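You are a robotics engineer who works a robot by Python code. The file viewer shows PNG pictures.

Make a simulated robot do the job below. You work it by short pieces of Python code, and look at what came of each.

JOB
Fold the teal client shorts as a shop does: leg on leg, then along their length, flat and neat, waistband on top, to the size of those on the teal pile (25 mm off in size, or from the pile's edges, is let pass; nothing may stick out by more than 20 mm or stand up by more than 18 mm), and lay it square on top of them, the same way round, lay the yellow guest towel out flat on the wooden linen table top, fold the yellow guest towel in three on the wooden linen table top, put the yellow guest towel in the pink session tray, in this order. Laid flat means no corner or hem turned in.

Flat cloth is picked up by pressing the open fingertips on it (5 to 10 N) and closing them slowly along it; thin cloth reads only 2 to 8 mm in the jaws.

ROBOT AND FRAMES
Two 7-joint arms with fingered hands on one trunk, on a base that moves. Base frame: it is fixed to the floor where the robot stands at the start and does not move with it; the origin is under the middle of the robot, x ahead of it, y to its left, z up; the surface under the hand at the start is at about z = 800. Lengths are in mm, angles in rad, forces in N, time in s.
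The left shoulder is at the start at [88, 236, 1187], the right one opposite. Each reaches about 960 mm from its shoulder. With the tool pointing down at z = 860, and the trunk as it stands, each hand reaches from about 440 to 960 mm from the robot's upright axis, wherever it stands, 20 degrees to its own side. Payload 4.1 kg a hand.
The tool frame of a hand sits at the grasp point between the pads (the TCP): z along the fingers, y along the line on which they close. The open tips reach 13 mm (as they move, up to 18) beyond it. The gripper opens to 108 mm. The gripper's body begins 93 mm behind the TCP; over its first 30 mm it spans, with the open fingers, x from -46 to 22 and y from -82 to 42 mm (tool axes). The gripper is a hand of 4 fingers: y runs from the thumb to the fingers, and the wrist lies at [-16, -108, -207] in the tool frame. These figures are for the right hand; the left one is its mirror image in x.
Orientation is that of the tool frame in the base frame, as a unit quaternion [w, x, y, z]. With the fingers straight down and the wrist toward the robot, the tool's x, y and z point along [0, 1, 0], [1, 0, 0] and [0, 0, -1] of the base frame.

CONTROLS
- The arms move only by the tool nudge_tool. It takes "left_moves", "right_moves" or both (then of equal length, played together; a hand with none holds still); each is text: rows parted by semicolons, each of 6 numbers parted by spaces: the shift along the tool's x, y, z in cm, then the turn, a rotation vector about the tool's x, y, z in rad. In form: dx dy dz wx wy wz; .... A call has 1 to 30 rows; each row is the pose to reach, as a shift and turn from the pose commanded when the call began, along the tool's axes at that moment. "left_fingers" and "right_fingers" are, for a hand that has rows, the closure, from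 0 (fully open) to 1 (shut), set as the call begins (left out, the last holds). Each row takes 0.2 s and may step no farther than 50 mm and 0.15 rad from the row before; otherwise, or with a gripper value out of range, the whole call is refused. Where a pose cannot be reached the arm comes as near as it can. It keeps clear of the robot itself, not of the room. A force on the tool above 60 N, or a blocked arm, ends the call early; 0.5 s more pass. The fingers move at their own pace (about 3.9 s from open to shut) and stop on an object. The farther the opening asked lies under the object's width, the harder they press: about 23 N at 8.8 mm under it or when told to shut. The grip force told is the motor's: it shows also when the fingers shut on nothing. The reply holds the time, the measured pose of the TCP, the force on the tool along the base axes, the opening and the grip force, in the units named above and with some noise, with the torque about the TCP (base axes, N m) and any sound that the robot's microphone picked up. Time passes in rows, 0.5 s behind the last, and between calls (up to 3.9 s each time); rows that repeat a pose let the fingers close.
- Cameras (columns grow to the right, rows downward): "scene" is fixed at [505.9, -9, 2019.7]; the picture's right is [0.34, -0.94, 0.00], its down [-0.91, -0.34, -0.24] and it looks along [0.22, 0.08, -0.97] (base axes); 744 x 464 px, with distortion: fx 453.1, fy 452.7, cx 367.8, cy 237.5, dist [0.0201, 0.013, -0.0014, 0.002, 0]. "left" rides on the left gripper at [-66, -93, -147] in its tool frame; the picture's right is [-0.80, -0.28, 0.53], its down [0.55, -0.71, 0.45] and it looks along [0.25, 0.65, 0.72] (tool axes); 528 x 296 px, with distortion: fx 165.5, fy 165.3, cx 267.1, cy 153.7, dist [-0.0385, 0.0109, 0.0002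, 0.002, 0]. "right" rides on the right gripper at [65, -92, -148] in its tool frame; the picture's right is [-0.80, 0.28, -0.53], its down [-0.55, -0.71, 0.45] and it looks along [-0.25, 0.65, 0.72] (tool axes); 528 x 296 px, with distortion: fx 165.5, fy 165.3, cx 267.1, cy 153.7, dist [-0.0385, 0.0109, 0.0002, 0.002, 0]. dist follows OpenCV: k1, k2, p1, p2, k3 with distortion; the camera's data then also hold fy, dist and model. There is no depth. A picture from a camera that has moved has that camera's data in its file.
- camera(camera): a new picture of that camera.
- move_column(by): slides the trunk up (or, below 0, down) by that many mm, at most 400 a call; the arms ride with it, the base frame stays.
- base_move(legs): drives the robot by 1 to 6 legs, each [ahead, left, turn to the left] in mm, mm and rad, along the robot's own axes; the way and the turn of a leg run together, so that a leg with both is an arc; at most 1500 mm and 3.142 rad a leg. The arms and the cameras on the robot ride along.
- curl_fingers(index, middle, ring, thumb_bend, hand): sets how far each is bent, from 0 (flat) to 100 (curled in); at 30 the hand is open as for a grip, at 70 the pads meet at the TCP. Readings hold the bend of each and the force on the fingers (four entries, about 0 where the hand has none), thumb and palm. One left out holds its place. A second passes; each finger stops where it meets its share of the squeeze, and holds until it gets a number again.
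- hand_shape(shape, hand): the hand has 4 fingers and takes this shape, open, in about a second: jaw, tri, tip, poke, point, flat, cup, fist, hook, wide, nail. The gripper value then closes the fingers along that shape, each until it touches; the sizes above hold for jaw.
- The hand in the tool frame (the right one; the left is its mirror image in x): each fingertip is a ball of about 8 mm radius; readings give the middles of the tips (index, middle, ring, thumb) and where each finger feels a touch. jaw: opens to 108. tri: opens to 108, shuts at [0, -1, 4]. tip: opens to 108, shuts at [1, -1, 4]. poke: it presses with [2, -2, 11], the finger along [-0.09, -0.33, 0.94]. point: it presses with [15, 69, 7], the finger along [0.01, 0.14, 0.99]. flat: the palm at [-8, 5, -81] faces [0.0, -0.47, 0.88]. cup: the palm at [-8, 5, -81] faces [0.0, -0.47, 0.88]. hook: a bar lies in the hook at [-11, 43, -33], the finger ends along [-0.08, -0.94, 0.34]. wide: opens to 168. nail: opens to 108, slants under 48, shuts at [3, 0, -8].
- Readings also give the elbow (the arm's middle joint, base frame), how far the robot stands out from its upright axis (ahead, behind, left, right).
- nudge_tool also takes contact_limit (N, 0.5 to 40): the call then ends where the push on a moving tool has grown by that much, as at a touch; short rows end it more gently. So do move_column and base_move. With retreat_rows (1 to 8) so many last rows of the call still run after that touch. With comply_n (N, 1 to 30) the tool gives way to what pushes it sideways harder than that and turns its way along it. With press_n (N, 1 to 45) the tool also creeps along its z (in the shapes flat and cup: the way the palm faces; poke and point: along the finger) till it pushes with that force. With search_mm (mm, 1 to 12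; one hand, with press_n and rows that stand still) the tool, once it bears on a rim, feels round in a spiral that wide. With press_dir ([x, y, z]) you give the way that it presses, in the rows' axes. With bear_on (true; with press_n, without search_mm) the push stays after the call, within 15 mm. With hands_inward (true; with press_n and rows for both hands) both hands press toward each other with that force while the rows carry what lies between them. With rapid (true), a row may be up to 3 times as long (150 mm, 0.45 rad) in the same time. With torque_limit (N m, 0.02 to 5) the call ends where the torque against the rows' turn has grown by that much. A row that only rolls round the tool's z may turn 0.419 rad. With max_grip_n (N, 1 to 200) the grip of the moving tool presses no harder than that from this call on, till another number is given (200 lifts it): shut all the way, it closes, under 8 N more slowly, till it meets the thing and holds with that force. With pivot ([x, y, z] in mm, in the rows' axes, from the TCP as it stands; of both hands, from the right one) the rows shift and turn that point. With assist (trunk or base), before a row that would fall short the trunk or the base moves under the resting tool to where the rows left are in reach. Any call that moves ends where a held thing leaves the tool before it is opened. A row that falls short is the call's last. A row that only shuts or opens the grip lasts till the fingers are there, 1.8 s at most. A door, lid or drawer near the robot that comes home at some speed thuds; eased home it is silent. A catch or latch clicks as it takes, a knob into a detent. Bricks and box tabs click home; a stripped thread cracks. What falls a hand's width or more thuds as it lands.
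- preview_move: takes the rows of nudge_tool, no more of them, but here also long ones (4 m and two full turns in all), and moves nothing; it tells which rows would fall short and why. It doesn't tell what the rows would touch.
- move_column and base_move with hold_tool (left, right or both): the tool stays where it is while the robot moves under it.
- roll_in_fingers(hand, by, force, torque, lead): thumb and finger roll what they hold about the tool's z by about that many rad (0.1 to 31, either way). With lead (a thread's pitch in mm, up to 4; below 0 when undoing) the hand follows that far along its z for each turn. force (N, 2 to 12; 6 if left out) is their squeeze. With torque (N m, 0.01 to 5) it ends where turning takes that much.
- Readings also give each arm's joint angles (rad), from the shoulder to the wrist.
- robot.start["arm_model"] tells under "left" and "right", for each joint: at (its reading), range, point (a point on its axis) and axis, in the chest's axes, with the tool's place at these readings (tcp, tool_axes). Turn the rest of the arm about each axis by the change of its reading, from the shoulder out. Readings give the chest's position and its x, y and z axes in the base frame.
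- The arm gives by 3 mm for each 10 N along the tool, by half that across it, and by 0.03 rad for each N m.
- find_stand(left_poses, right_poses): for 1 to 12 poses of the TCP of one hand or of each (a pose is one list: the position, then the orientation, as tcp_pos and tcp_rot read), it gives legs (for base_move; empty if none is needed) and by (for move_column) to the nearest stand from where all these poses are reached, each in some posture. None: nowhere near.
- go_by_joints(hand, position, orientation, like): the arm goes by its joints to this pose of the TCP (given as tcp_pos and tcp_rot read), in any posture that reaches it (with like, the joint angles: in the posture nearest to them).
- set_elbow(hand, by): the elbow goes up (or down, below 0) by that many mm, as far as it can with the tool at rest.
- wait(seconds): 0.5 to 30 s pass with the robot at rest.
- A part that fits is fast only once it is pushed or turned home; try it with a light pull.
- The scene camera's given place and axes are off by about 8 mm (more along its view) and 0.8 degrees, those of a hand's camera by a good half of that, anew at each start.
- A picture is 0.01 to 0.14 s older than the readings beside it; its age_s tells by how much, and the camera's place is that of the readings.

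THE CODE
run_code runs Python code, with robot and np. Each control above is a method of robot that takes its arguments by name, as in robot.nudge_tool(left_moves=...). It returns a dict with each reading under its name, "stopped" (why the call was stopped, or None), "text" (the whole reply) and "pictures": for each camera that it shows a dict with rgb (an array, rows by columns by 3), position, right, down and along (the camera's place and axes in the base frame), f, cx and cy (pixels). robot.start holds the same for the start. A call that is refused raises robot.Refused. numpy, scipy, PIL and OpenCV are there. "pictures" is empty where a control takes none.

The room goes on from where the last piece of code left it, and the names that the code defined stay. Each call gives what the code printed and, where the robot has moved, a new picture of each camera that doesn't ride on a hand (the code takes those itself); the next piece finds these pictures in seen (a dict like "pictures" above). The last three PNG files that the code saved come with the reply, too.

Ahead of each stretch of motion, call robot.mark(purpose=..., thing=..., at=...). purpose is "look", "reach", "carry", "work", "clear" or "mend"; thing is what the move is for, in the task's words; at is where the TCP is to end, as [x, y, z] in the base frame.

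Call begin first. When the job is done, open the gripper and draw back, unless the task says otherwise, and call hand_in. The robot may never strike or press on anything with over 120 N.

Request:
begin()

```text
The code runs in /workdir/runs/start0.
time_s: 0.0
left_tcp_pos: [551.0, 309.9, 1121.6]
left_tcp_rot: [-0.001, 0.708, 0.706, -0.001]
left_contact_force: [0.0, 0.0, 0.0]
left_torque: [0.0, 0.0, 0.0]
left_gripper_width: 107.4
left_grasp_force: 0.0
left_shape: jaw
left_bend: [30.0, 30.0, 30.0, 30.0]
left_finger forces: [0.0, 0.0, 0.0, 0.0, 0.0, 0.0]
left_fingertips: [[-9.5, 61.6, 4.2], [10.1, 60.4, 3.4], [27.8, 61.9, 0.0], [7.1, -61.0, 2.2]]
left_joint angles: [0.998, 1.405, -0.445, 1.99, -1.805, 1.546, -2.375]
left_elbow: [259.0, 580.0, 1214.0]
right_tcp_pos: [640.6, -209.2, 1084.1]
right_tcp_rot: [-0.001, 0.708, 0.706, -0.001]
right_contact_force: [0.0, 0.0, 0.0]
right_torque: [0.0, 0.0, 0.0]
right_gripper_width: 107.8
right_grasp_force: 0.1
right_shape: jaw
right_bend: [30.0, 30.0, 30.0, 30.0]
right_finger forces: [0.0, 0.0, 0.0, 0.0, 0.0, 0.1]
right_fingertips: [[8.9, 60.7, 3.8], [-10.4, 62.2, 4.1], [-27.3, 62.9, -0.3], [-7.3, -60.9, 2.2]]
right_joint angles: [1.293, 1.124, -0.831, 1.792, -1.972, 1.491, -2.244]
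right_elbow: [363.0, -504.0, 1218.0]
trunk travel left (down, up): [-684.0, 256.0]
robot x, y, heading: [1.2, -0.5, -0.002]
stands out: [720.0, 290.0, 660.0, 580.0]
chest position: [4.7, 0.5, 1177.2]
chest axes: [[1.0, 0.0, -0.004], [0.0, 1.0, -0.0004], [0.004, 0.0004, 1.0]]
at 0 s; pictures: scene
```

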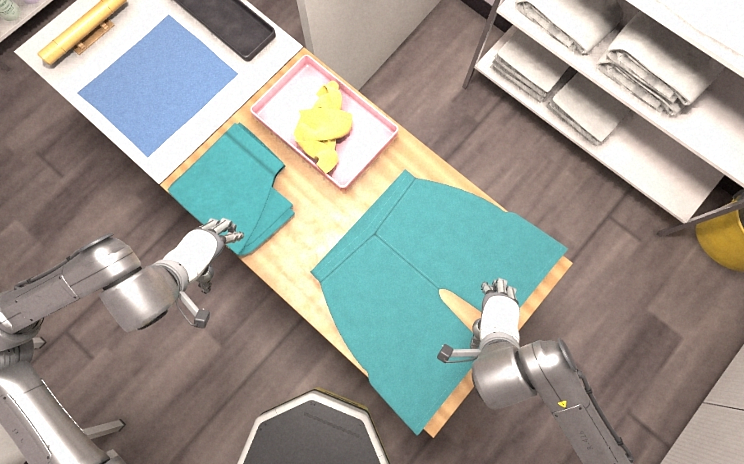

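```python
import numpy as np, cv2, json
from PIL import Image
print(robot.start.keys())
print(robot.start['pictures'].keys())
sc=robot.start['pictures']['scene']
for k,v in sc.items():
    if k!='rgb': print(k,v)
im=Image.fromarray(sc['rgb']); im.resize((im.width*2,im.height*2),Image.LANCZOS).save('scene0.png')
L=robot.camera(camera='left'); R=robot.camera(camera='right')
for n,r in (('left',L),('right',R)):
    p=r['pictures'][n]
    print({k:v for k,v in p.items() if k!='rgb'})
    im=Image.fromarray(p['rgb']); im.resize((im.width*2,im.height*2),Image.LANCZOS).save(n+'0.png')
print(json.dumps(robot.start['arm_model'],default=str))
```

```text
dict_keys(['stopped', 'text', 'time_s', 'left_tcp_pos', 'left_tcp_rot', 'left_contact_force', 'left_torque', 'left_gripper_width', 'left_grasp_force', 'left_shape', 'left_bend', 'left_finger forces', 'left_fingertips', 'left_joint angles', 'left_elbow', 'right_tcp_pos', 'right_tcp_rot', 'right_contact_force', 'right_torque', 'right_gripper_width', 'right_grasp_force', 'right_shape', 'right_bend', 'right_finger forces', 'right_fingertips', 'right_joint angles', 'right_elbow', 'trunk travel left (down, up)', 'robot x, y, heading', 'stands out', 'chest position', 'chest axes', 'pictures', 'arm_model'])
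dict_keys(['scene', 'right', 'left'])
position [ 505.9   -9.  2019.7]
right [ 0.3449 -0.9386  0.    ]
down [-0.9118 -0.3351 -0.2374]
along [ 0.2228  0.0819 -0.9714]
f 453.1
cx 367.8
cy 237.5
fy 452.7
dist [ 0.0201  0.013  -0.0014  0.002   0.    ]
model radial
age_s 0.024
{'position': array([ 458.7,  244.6, 1268.8]), 'right': array([-0.2859, -0.7971, -0.5318]), 'down': array([-0.7063,  0.5504, -0.4454]), 'along': array([ 0.6477,  0.2482, -0.7204]), 'f': 165.5, 'cx': 267.1, 'cy': 153.7, 'fy': 165.3, 'dist': array([-0.0385,  0.0109,  0.0002,  0.002 ,  0.    ]), 'model': 'radial', 'age_s': 0.044}
{'position': array([ 548.2, -143.4, 1231.5]), 'right': array([ 0.2839, -0.7989,  0.5303]), 'down': array([-0.7086, -0.5474, -0.4453]), 'along': array([ 0.646 , -0.2493, -0.7215]), 'f': 165.5, 'cx': 267.1, 'cy': 153.7, 'fy': 165.3, 'dist': array([-0.0385,  0.0109,  0.0002,  0.002 ,  0.    ]), 'model': 'radial', 'age_s': 0.049}
{"left": {"at": [0.99885, 1.40447, -0.44436, 1.99002, -1.80537, 1.54706, -2.37557], "range": [[-1.15192, 2.96706], [-0.40143, 2.56563], [-2.56563, 2.56563], [0.03491, 2.51327], [-2.86234, 2.86234], [-2.00713, 2.00713], [-3.00197, 3.00197]], "point": [[65.3, 165.2, 0.6], [83.6, 235.8, 10.3], [127.0, 342.1, 14.1], [253.8, 579.1, 38.0], [337.0, 527.9, 89.2], [432.4, 325.1, 155.6], [465.9, 325.1, 111.9]], "axis": [[0.0012, -0.9552, -0.2959], [0.538, -0.2488, 0.8054], [-0.378, -0.9252, -0.0334], [0.4491, -0.1517, -0.8805], [-0.5856, 0.6944, -0.4183], [0.552, 0.7195, 0.4215], [-0.6073, 0.0005, 0.7945]], "slides": [false, false, false, false, false, false, false], "tcp": [542.1, 308.9, -50.6], "tool_axes": [[0.0016, 1.0, 0.0007], [1.0, -0.0016, 0.0069], [0.0069, 0.0006, -1.0]]}, "right": {"at": [1.29242, 1.12417, -0.83078, 1.79245, -1.97292, 1.49103, -2.24467], "range":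 [[-1.15192, 2.96706], [-0.40143, 2.56563], [-2.56563, 2.56563], [0.03491, 2.51327], [-2.86234, 2.86234], [-2.00713, 2.00713], [-3.00197, 3.00197]], "point": [[65.3, -166.2, 0.5], [86.2, -235.1, 15.6], [161.2, -322.0, 20.3], [358.4, -505.0, 41.8], [440.8, -441.7, 78.6], [522.6, -226.4, 118.4], [555.9, -226.4, 74.7]], "axis": [[-0.0012, -0.9555, 0.2951], [-0.2711, -0.2838, -0.9198], [0.6528, -0.7564, 0.0409], [-0.2767, -0.1878, 0.9424], [0.5443, 0.7776, 0.3148], [-0.6204, 0.6258, -0.4728], [0.6062, 0.0001, -0.7953]], "slides": [false, false, false, false, false, false, false], "tcp": [632.0, -210.1, -87.9], "tool_axes": [[0.0018, 1.0, 0.0015], [1.0, -0.0018, 0.0055], [0.0055, 0.0014, -1.0]]}}
at 0 s; pictures: scene0.png, left0.png, right0.png
```

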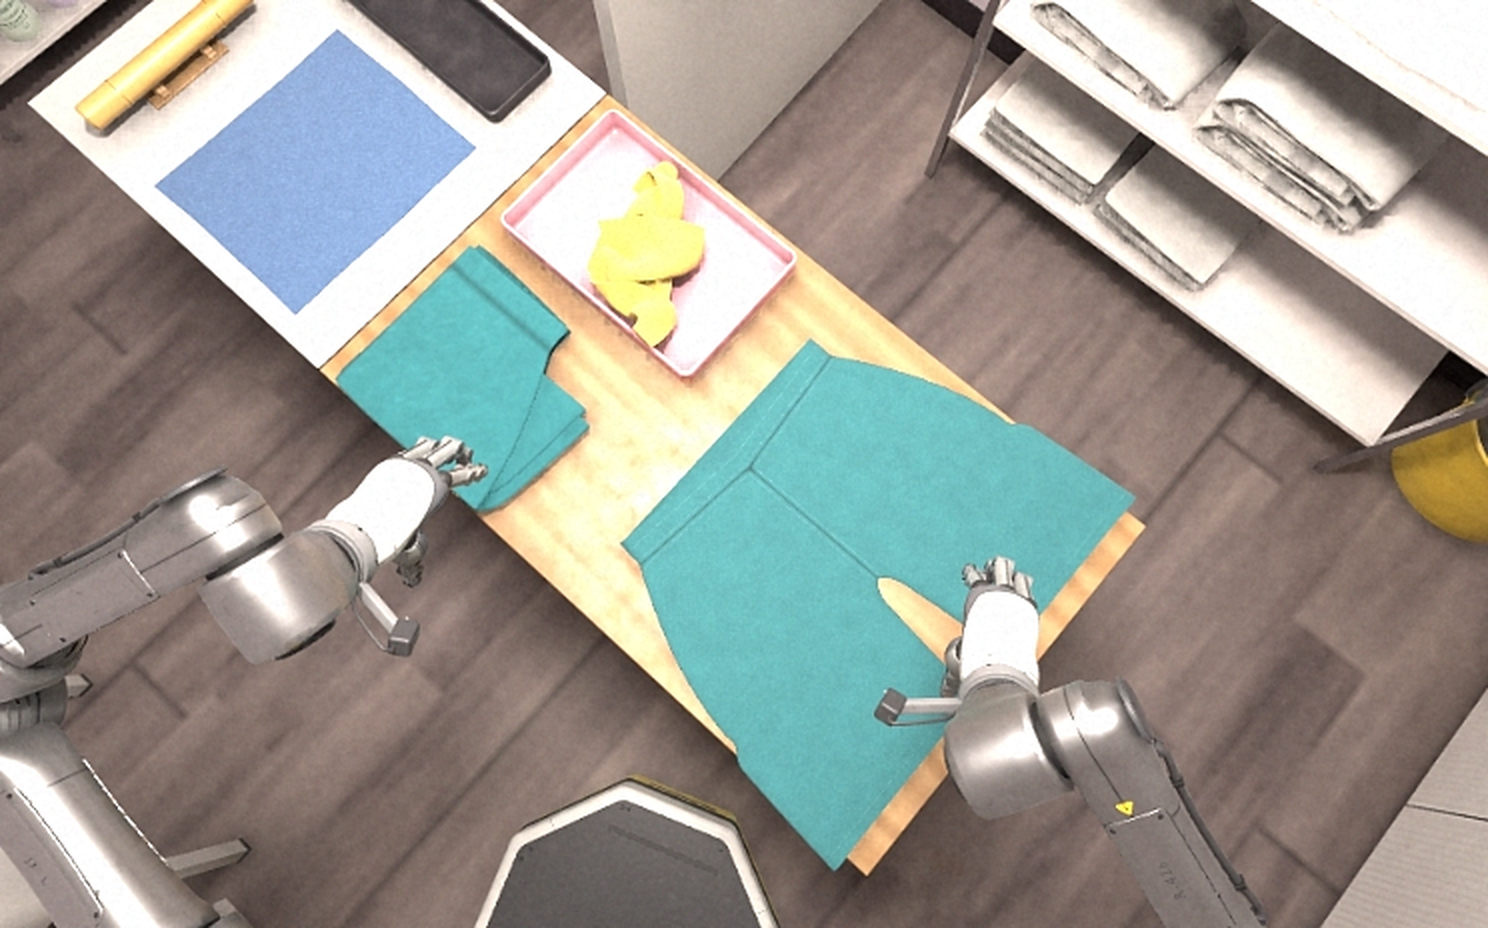

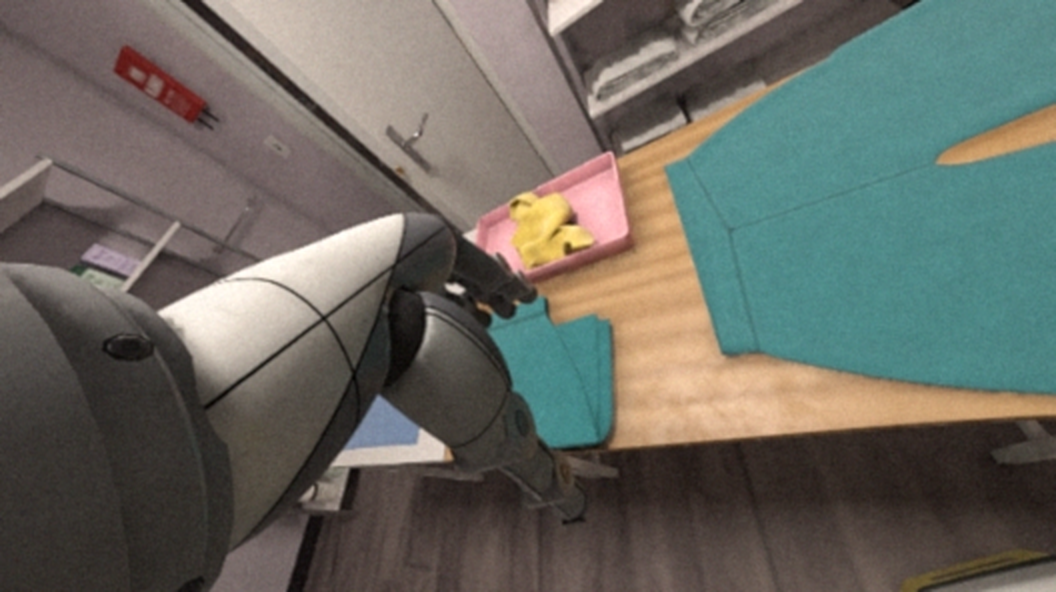

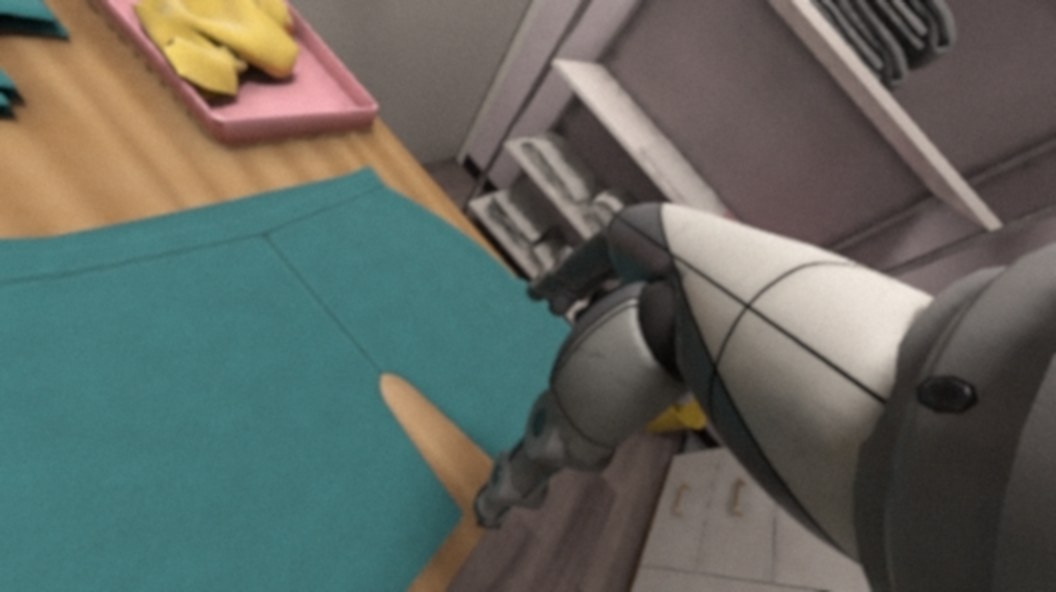

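```python
from scipy.spatial.transform import Rotation as Rot
def K(p): return np.array([[p['f'],0,p['cx']],[0,p.get('fy',p['f']),p['cy']],[0,0,1.]])
def Rc(p): return np.array([p['right'],p['down'],p['along']],float)
def ray(p,uv):
    uv=np.array(uv,float).reshape(-1,1,2)
    n=cv2.undistortPointsIter(uv,K(p),np.array(p['dist'],float),None,None,(cv2.TERM_CRITERIA_COUNT|cv2.TERM_CRITERIA_EPS,50,1e-9)).reshape(-1,2)
    d=np.c_[n,np.ones(len(n))]@Rc(p)
    return d
def bp(p,uv,z=800):
    d=ray(p,uv); o=np.array(p['position'],float)
    t=(z-o[2])/d[:,2]
    return o+d*t[:,None]
def proj(p,P):
    P=np.array(P,float).reshape(-1,3)
    c=(P-np.array(p['position']))@Rc(p).T
    x=c[:,0]/c[:,2]; y=c[:,1]/c[:,2]
    k1,k2,p1,p2,k3=p['dist']; r2=x*x+y*y
    rad=1+k1*r2+k2*r2**2+k3*r2**3
    xd=x*rad+2*p1*x*y+p2*(r2+2*x*x); yd=y*rad+p1*(r2+2*y*y)+2*p2*x*y
    uv=np.c_[p['f']*xd+p['cx'],p.get('fy',p['f'])*yd+p['cy']]
    uv[(c[:,2]<=1)|(r2>5)]=-1e4
    return uv
pts={'tbl near-left':(322,368),'tbl far-left':(607,95),'tbl far-right':(1145,525),'tbl near-right':(866,876),
'waist near':(621,543),'waist far':(811,339),'crotch':(879,579),'hem far out':(1136,497),'hem near out':(836,870),'waist mid':(752,467)}
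for k,v in pts.items(): print(k,bp(sc,[(v[0]/2-.25,v[1]/2-.25)]).round(0))
def tri(obs):
    A=np.zeros((3,3));b=np.zeros(3)
    for p,uv in obs:
        d=ray(p,[uv])[0]; d/=np.linalg.norm(d); M=np.eye(3)-np.outer(d,d); A+=M; b+=M@np.array(p['position'])
    X=np.linalg.solve(A,b); return X,[ (proj(p,X)[0]-uv).round(1) for p,uv in obs]
pl=L['pictures']['left']; pr=R['pictures']['right']
h=lambda u,v:(u/2-.25,v/2-.25)
print(tri([(sc,h(752,467)),(pl,h(732,230)),(pr,h(266,234))]))
print(tri([(sc,h(811,339)),(pl,h(665,167)),(pr,h(371,167))]))
print(tri([(sc,h(879,579)),(pl,h(936,160)),(pr,h(385,374))]))
print(tri([(sc,h(621,543)),(pl,h(724,354))]))
```

```text
tbl near-left [[730. 701. 800.]]
tbl far-left [[1282.  488.  800.]]
tbl far-right [[ 912. -451.  800.]]
tbl near-right [[ 359. -235.  800.]]
waist near [[643. 208. 800.]]
waist far [[1012.   63.  800.]]
crotch [[ 717. -136.  800.]]
hem far out [[ 946. -430.  800.]]
hem near out [[ 352. -198.  800.]]
waist mid [[805.  77. 800.]]
(array([786.98797573,  72.10738019, 805.02148771]), [array([-0.4,  6. ]), array([-4.2, -0. ]), array([ 4. , -1.4])])
(array([996.4941263 ,  60.7406352 , 801.56430755]), [array([-1.2,  4.9]), array([-3.2,  0.6]), array([ 3.7, -0. ])])
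(array([ 704.16584944, -140.08401122,  809.68916111]), [array([0.4, 4.6]), array([-4.2,  0.5]), array([ 1.2, -2.5])])
(array([630.1630883 , 196.77874158, 814.27122838]), [array([1.6, 4.9]), array([-5.8, -1.9])])
at 0 s; pictures: none, as the robot has not moved
```

```python
def crop(p,box,s,name,grid=20):
    x0,y0,x1,y1=box
    im=cv2.resize(p['rgb'][y0:y1,x0:x1],None,fx=s,fy=s,interpolation=cv2.INTER_CUBIC).copy()
    if grid:
        for x in range((x0//grid+1)*grid,x1,grid):
            X=int((x-x0+.5)*s); cv2.line(im,(X,0),(X,8),(255,0,0),1); cv2.putText(im,str(x),(X-12,20),0,.4,(255,0,0),1)
        for y in range((y0//grid+1)*grid,y1,grid):
            Y=int((y-y0+.5)*s); cv2.line(im,(0,Y),(8,Y),(255,0,0),1); cv2.putText(im,str(y),(10,Y+4),0,.4,(255,0,0),1)
    Image.fromarray(im).save(name)
crop(sc,(150,100,320,270),6,'a.png')
crop(pl,(220,60,400,250),5,'b.png')
crop(sc,(230,40,420,200),6,'c.png')
```

```text
at 0 s; pictures: a.png, b.png, c.png
```

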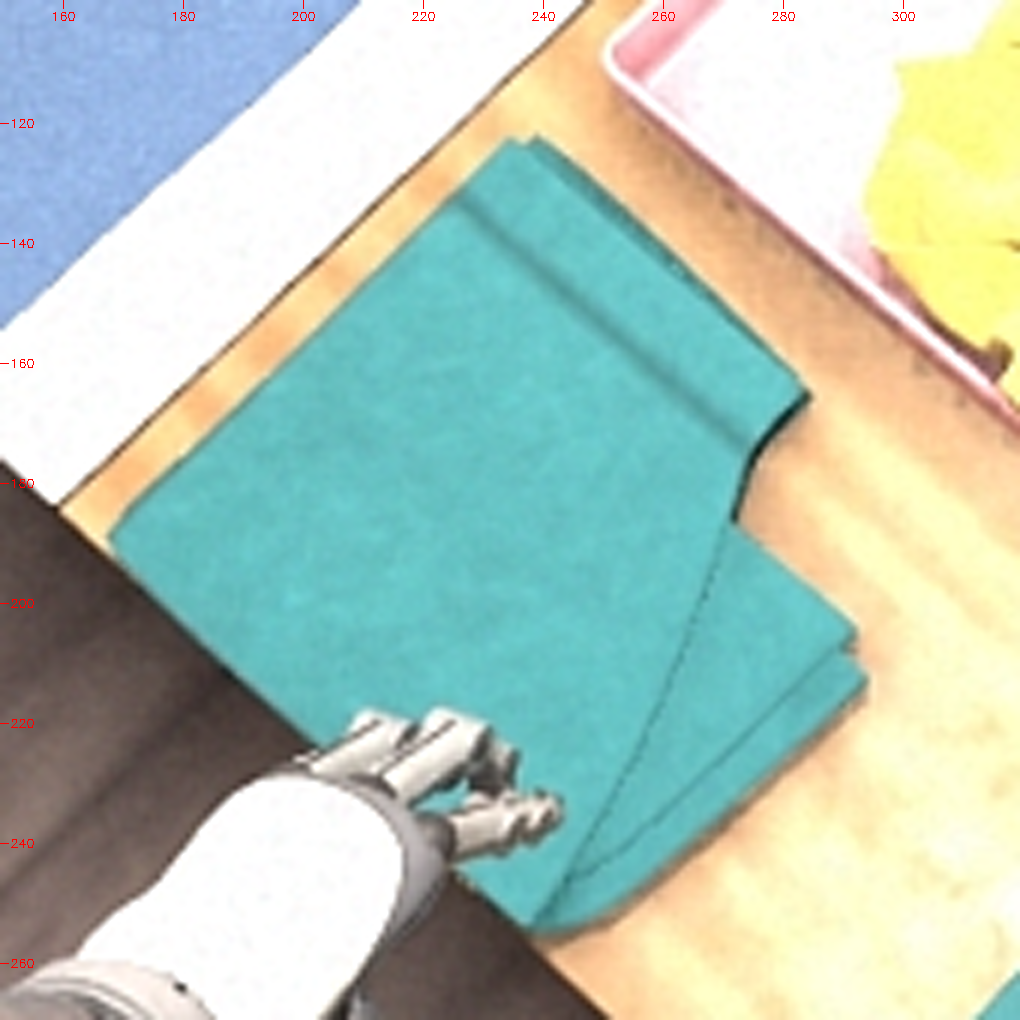

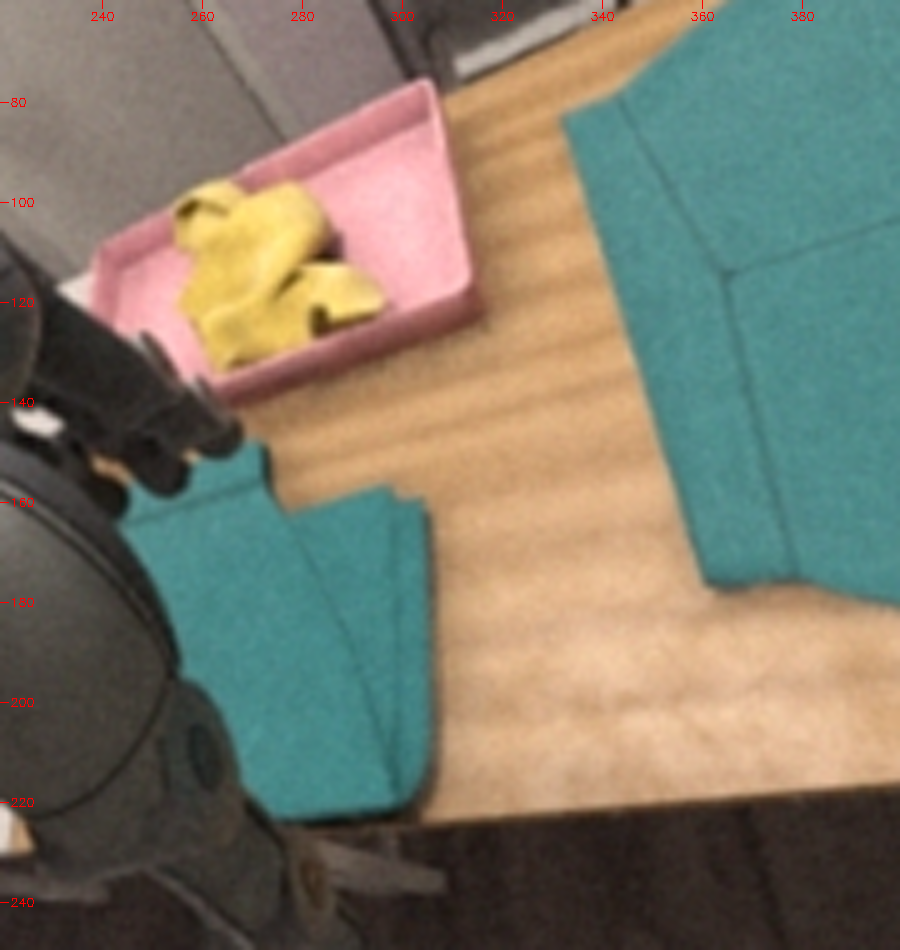

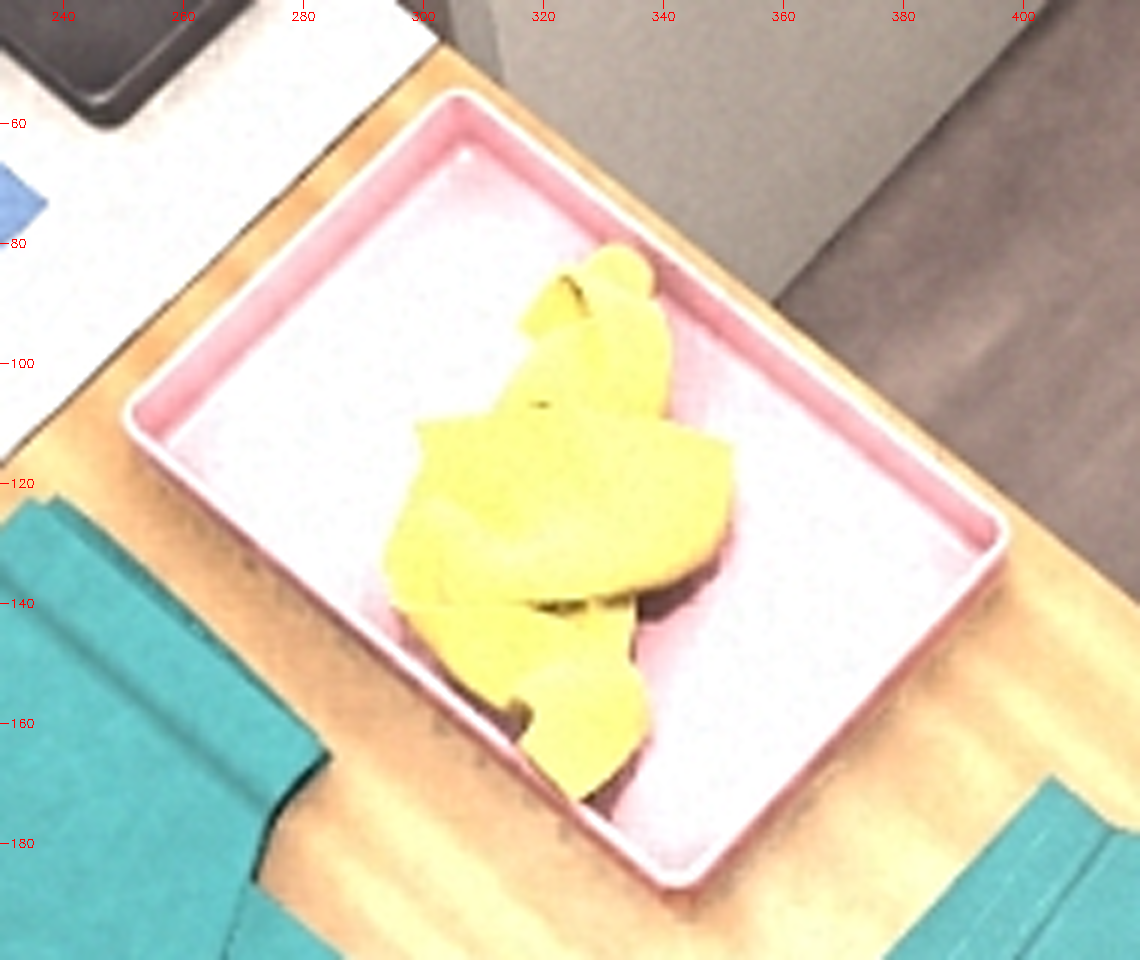

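```python
crop(sc,(295,155,590,450),4,'a.png')
crop(pl,(320,0,528,240),5,'b.png')
crop(pr,(0,0,300,296),4,'c.png')
```

```text
at 0 s; pictures: a.png, b.png, c.png
```

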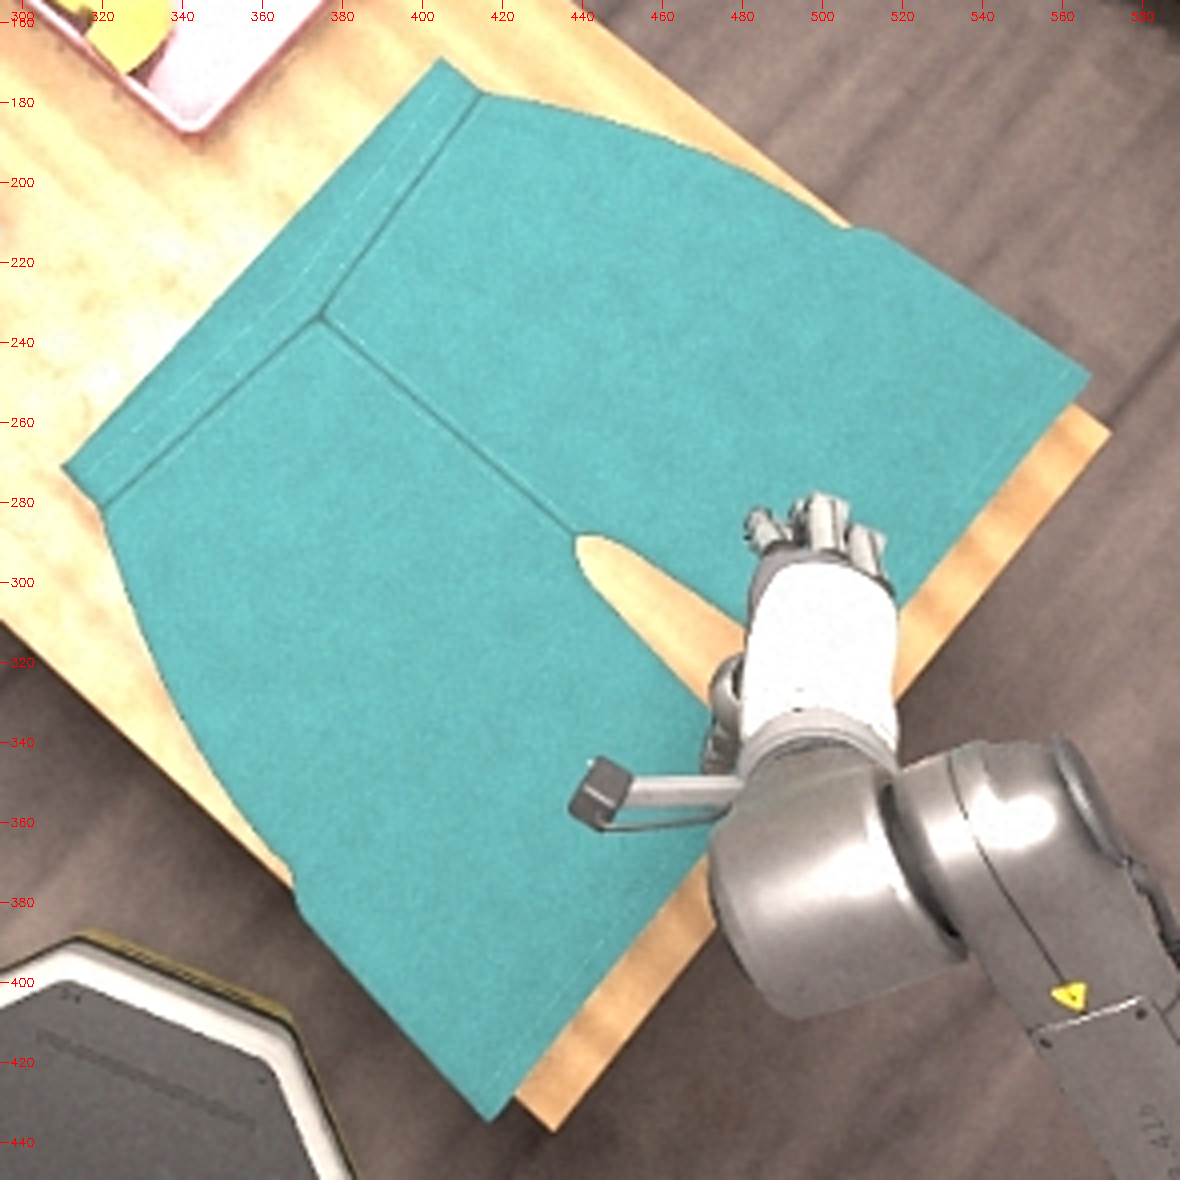

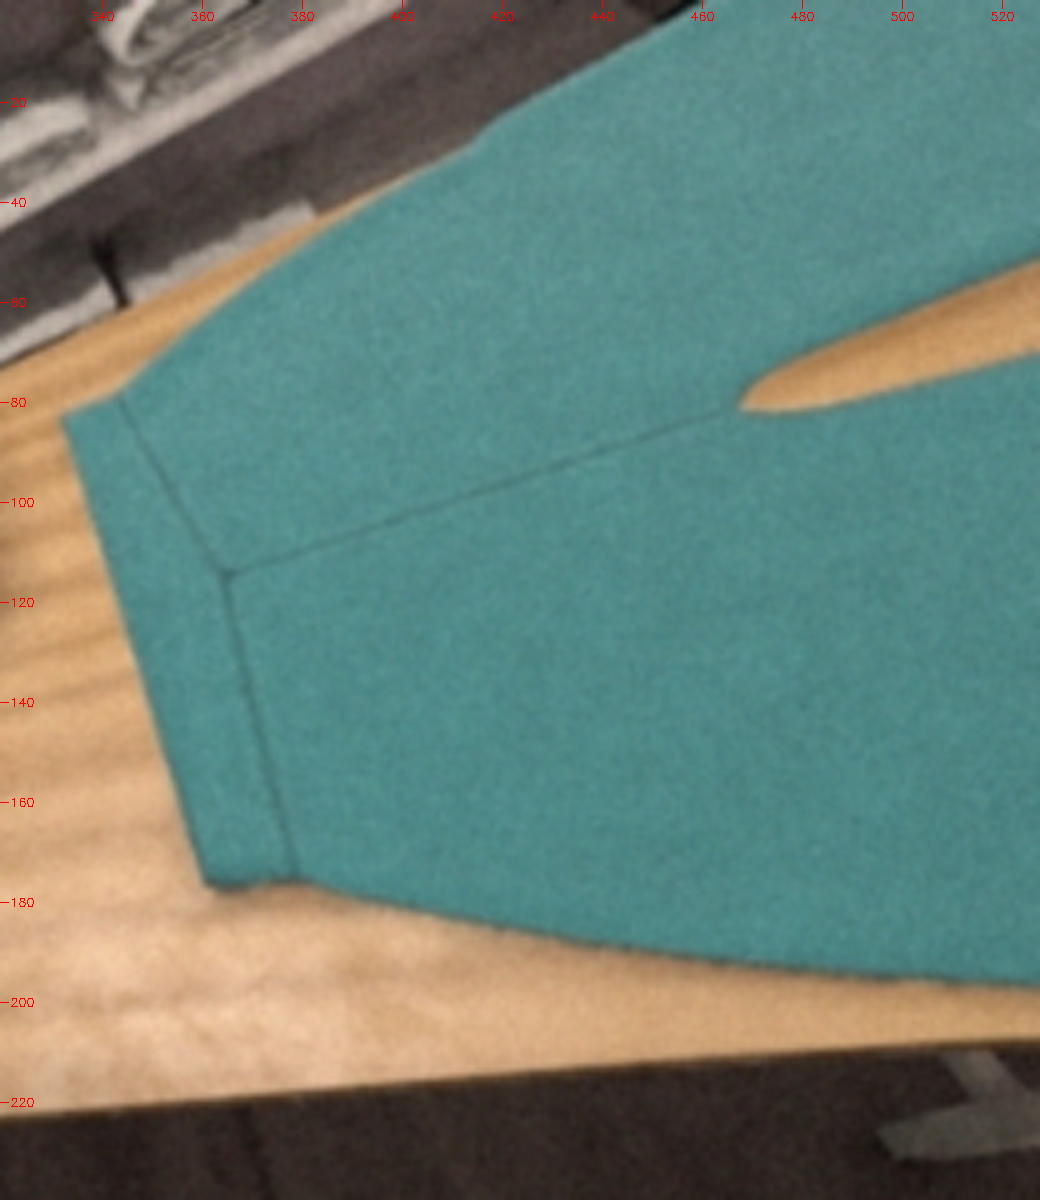

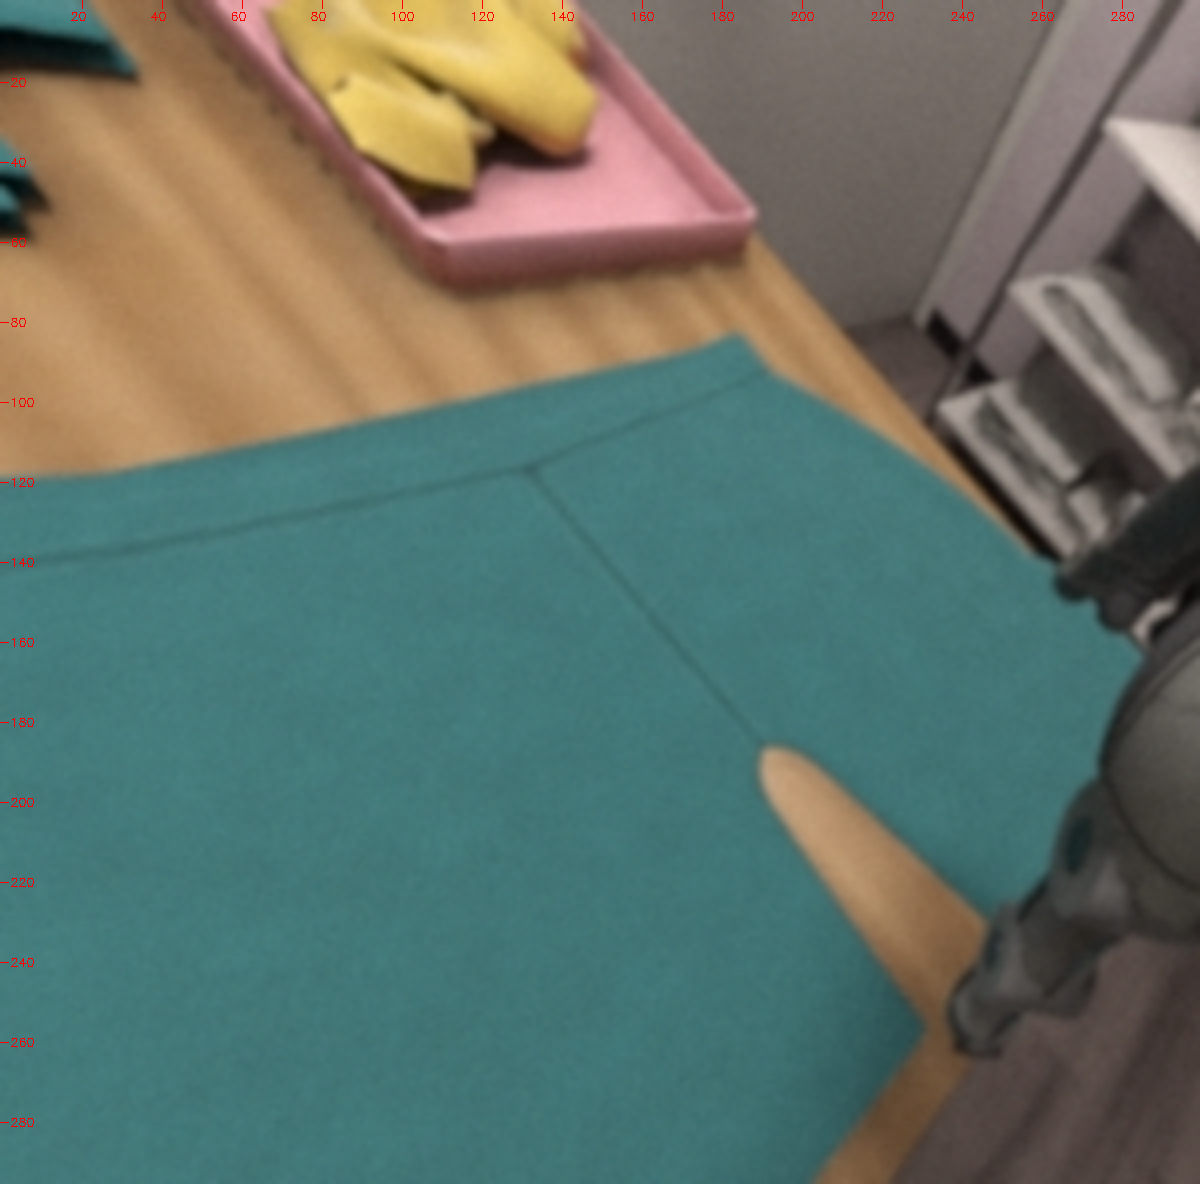

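```python
from scipy.optimize import least_squares
A=lambda X,Y:(295+X/4-.5,155+Y/4-.5); B=lambda X,Y:(320+X/5-.5,Y/5-.5); C=lambda X,Y:(X/4-.5,Y/4-.5)
A2=lambda X,Y:(230+X/6-.5,40+Y/6-.5); B2=lambda X,Y:(220+X/5-.5,60+Y/5-.5); A3=lambda X,Y:(150+X/6-.5,100+Y/6-.5)
views={'s':('scene',sc),'l':('left',pl),'r':('right',pr)}
obs=[ # (group, {view:uv})
('cloth',{'s':A(320,317),'l':B(225,575),'r':C(530,468)}),
('cloth',{'s':A(441,58),'l':B(62,416),'r':C(738,331)}),
('cloth',{'s':A(481,92),'l':B(118,395),'r':C(771,370)}),
('cloth',{'s':A(62,466),'l':B(205,884)}),
('cloth',{'s':A(102,510),'l':B(298,878)}),
('cloth',{'s':A(577,537),'l':B(739,405),'r':C(765,748)}),
('rim',{'s':A2(676,882),'l':B2(470,283),'r':C(432,238)}),
('rim',{'s':A2(1003,532),'l':B2(428,82),'r':C(752,214)}),
('rim',{'s':A2(458,95),'l':B2(100,247)}),
(None,{'s':A3(808,395),'l':B2(262,441)}),
(None,{'s':A3(857,633),'l':B2(390,486)}),
(None,{'s':A3(866,680),'l':B2(424,499)}),
('tbl',{'s':A3(58,511),'l':h(447,460)}),
]
def corr(p,d):
    q=dict(p); R0=Rc(p)
    q['position']=np.array(p['position'])+d[:3]@R0
    R1=Rot.from_rotvec(d[3:]).as_matrix()@R0
    q['right'],q['down'],q['along']=R1
    return q
def solve(obs,views,verbose=True):
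    X0=np.array([tri([(views[v][1],np.array(uv)) for v,uv in o.items()])[0] for g,o in obs])
    cams=['scene','left','right']
    def res(x):
        D={c:x[6*i:6*i+6] for i,c in enumerate(cams)}; zz=dict(cloth=x[18]+4,rim=x[19],tbl=x[18]); X=x[20:].reshape(-1,3)
        r=[D['scene'][:3]/[6,6,10],D['scene'][3:]/0.010,D['left'][:3]/3,D['left'][3:]/0.005,D['right'][:3]/3,D['right'][3:]/0.005,[(x[18]-800)/8]]
        pc={v:corr(p,D[c]) for v,(c,p) in views.items()}
        for (g,o),P in zip(obs,X):
            for v,uv in o.items(): r.append((proj(pc[v],P)[0]-uv)/0.5)
            if g: r.append([(P[2]-zz[g])/1.5])
        return np.concatenate(r)
    s=least_squares(res,np.r_[np.zeros(18),800,840,X0.ravel()],loss='soft_l1',x_scale='jac')
    if verbose: print(s.x[:18].reshape(3,6).round(4),s.x[18:20],'\n',s.x[20:].reshape(-1,3).round(1),'\n',s.fun.round(1))
    return {c:s.x[6*i:6*i+6] for i,c in enumerate(cams)},s.x[18]
np.set_printoptions(suppress=True,linewidth=160)
DC,ZT=solve(obs,views)
S=corr(sc,DC['scene'])
cn=bp(S,[A3(58,511),A2(443,43),A(1111,432),A(555,1133)],ZT); print(cn.round(1))
print([np.linalg.norm(cn[i]-cn[i-1]).round(1) for i in range(4)],[np.arctan2(*(cn[i]-cn[i-1])[1::-1]).round(4) for i in range(4)])
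print(proj(S,[pl['position'],pr['position']]))
```

```text
[[ 0.6628  3.8196 13.5686  0.0162 -0.0004  0.0176]
 [-2.3347  1.3863 -0.4017  0.0045  0.0008  0.0011]
 [ 1.8047  0.236   1.493   0.0033 -0.0061 -0.0038]] [803.38052611 844.34589839] 
 [[ 778.8   70.5  807.1]
 [ 982.    59.7  808.4]
 [ 968.6   23.1  807.3]
 [ 620.9  193.6  807.8]
 [ 602.3  157.4  807.5]
 [ 699.5 -141.5  806.7]
 [ 859.1  194.8  844.5]
 [1073.   117.5  844. ]
 [1190.2  441.3  844.6]
 [ 865.1  372.9  825. ]
 [ 768.2  306.7  825.1]
 [ 750.1  294.5  820.3]
 [ 692.2  678.5  803.1]] 
 [ 0.1  0.6  1.4  1.6 -0.   1.8 -0.8  0.5 -0.1  0.9  0.2  0.2  0.6  0.1  0.5  0.7 -1.2 -0.8  0.4  0.1 -0.7  0.3 -0.3 -0.5  0.2 -0.2 -1.2 -0.1 -0.3  0.3  1.5
  1.5  0.7 -0.1  0.5 -1.3 -0.4  0.2  0.3 -0.   0.5 -0.5  0.1  0.8  0.2  0.3  0.3 -0.3  0.1  0.1 -0.1  0.1  0.1 -0.3 -0.2 -0.4 -0.4  0.5  0.9 -0.9  0.7  0.3
 -0.4  0.1  0.6  0.2 -0.2  0.  -0.3 -0.5 -0.3 -0.1 -0.2  0.7  0.2  0.2 -0.6 -0.3  1.4 -0.3 -0.6 -0.5  1.3 -0.2 -0.  -0.   0.1 -0.   0.3  0.4 -1.3 -0.2 -0.2]
[[ 692.5  678.9  803.4]
 [1238.2  475.2  803.4]
 [ 895.7 -450.7  803.4]
 [ 347.8 -249.1  803.4]]
[np.float64(990.0), np.float64(582.5), np.float64(987.3), np.float64(583.8)] [np.float64(1.2151), np.float64(-0.3572), np.float64(-1.9251), np.float64(2.789)]
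[[207.44989128 309.74679765]
 [450.10490905 345.78236359]]
at 0 s; pictures: none, as the robot has not moved
```

```python
TH=-0.3550
O=np.array([348.,-249.]); U=np.array([np.cos(TH),np.sin(TH)]); V=np.array([-np.sin(TH),np.cos(TH)])
def T2B(u,v,z): return np.r_[O+u*U+v*V,z]
def B2T(P):
    P=np.array(P,float); d=P[...,:2]-O
    return np.concatenate([(d@U)[...,None],(d@V)[...,None],P[...,2:]],-1)
def top(p,name=None,z=None,ur=(-80,660),vr=(-80,1060),s=1.25,grid=50,marks=()):
    z=ZT+3 if z is None else z
    us=ur[1]-np.arange(int((ur[1]-ur[0])*s))/s; vs=vr[1]-np.arange(int((vr[1]-vr[0])*s))/s
    vv,uu=np.meshgrid(vs,us)
    P=np.c_[O+uu.reshape(-1,1)*U+vv.reshape(-1,1)*V,np.full(uu.size,z)]
    uv=proj(p,P).astype(np.float32).reshape(*uu.shape,2)
    im=cv2.remap(p['rgb'],uv[...,0],uv[...,1],cv2.INTER_CUBIC)
    raw=im.copy()
    if grid:
        ov=im.copy()
        for u in range(int(np.ceil(ur[0]/grid))*grid,int(ur[1]),grid):
            y=int(round((ur[1]-u)*s)); cv2.line(ov,(0,y),(im.shape[1],y),(0,0,0),1)
        for v in range(int(np.ceil(vr[0]/grid))*grid,int(vr[1]),grid):
            x=int(round((vr[1]-v)*s)); cv2.line(ov,(x,0),(x,im.shape[0]),(0,0,0),1)
        im=cv2.addWeighted(im,.8,ov,.2,0)
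        for u in range(int(np.ceil(ur[0]/grid))*grid,int(ur[1]),grid):
            y=int(round((ur[1]-u)*s)); cv2.putText(im,str(u),(2,y+4),0,.42,(255,0,0),1)
        for v in range(int(np.ceil(vr[0]/grid))*grid,int(vr[1]),grid):
            x=int(round((vr[1]-v)*s)); cv2.putText(im,str(v),(x-12,12),0,.42,(255,0,0),1)
    for m in marks:
        m=np.array(m,float).reshape(-1,2); q=np.c_[(vr[1]-m[:,1])*s,(ur[1]-m[:,0])*s].round().astype(np.int32)
        if len(q)==1: cv2.circle(im,tuple(map(int,q[0])),4,(255,0,255),1)
        else: cv2.polylines(im,[q],True,(255,0,255),1)
    if name: Image.fromarray(im).save(name)
    return raw
top(S,'a.png')
top(S,'b.png',z=822,ur=(-40,360),vr=(640,1040),s=2.5,grid=20)
top(corr(pl,DC['left']),'c.png')
print(B2T([[0,0,0],[88,236,1187],[88,-236,1187],robot.start['left_tcp_pos'],robot.start['right_tcp_pos']]))
```

```text
[[-412.85097905  112.51252861    0.        ]
 [-412.36941423  364.38505212 1187.        ]
 [-248.30676184  -78.18409061 1187.        ]
 [  -3.9260179   594.61146674 1121.6       ]
 [ 260.52126609  139.02327112 1084.1       ]]
at 0 s; pictures: a.png, b.png, c.png
```

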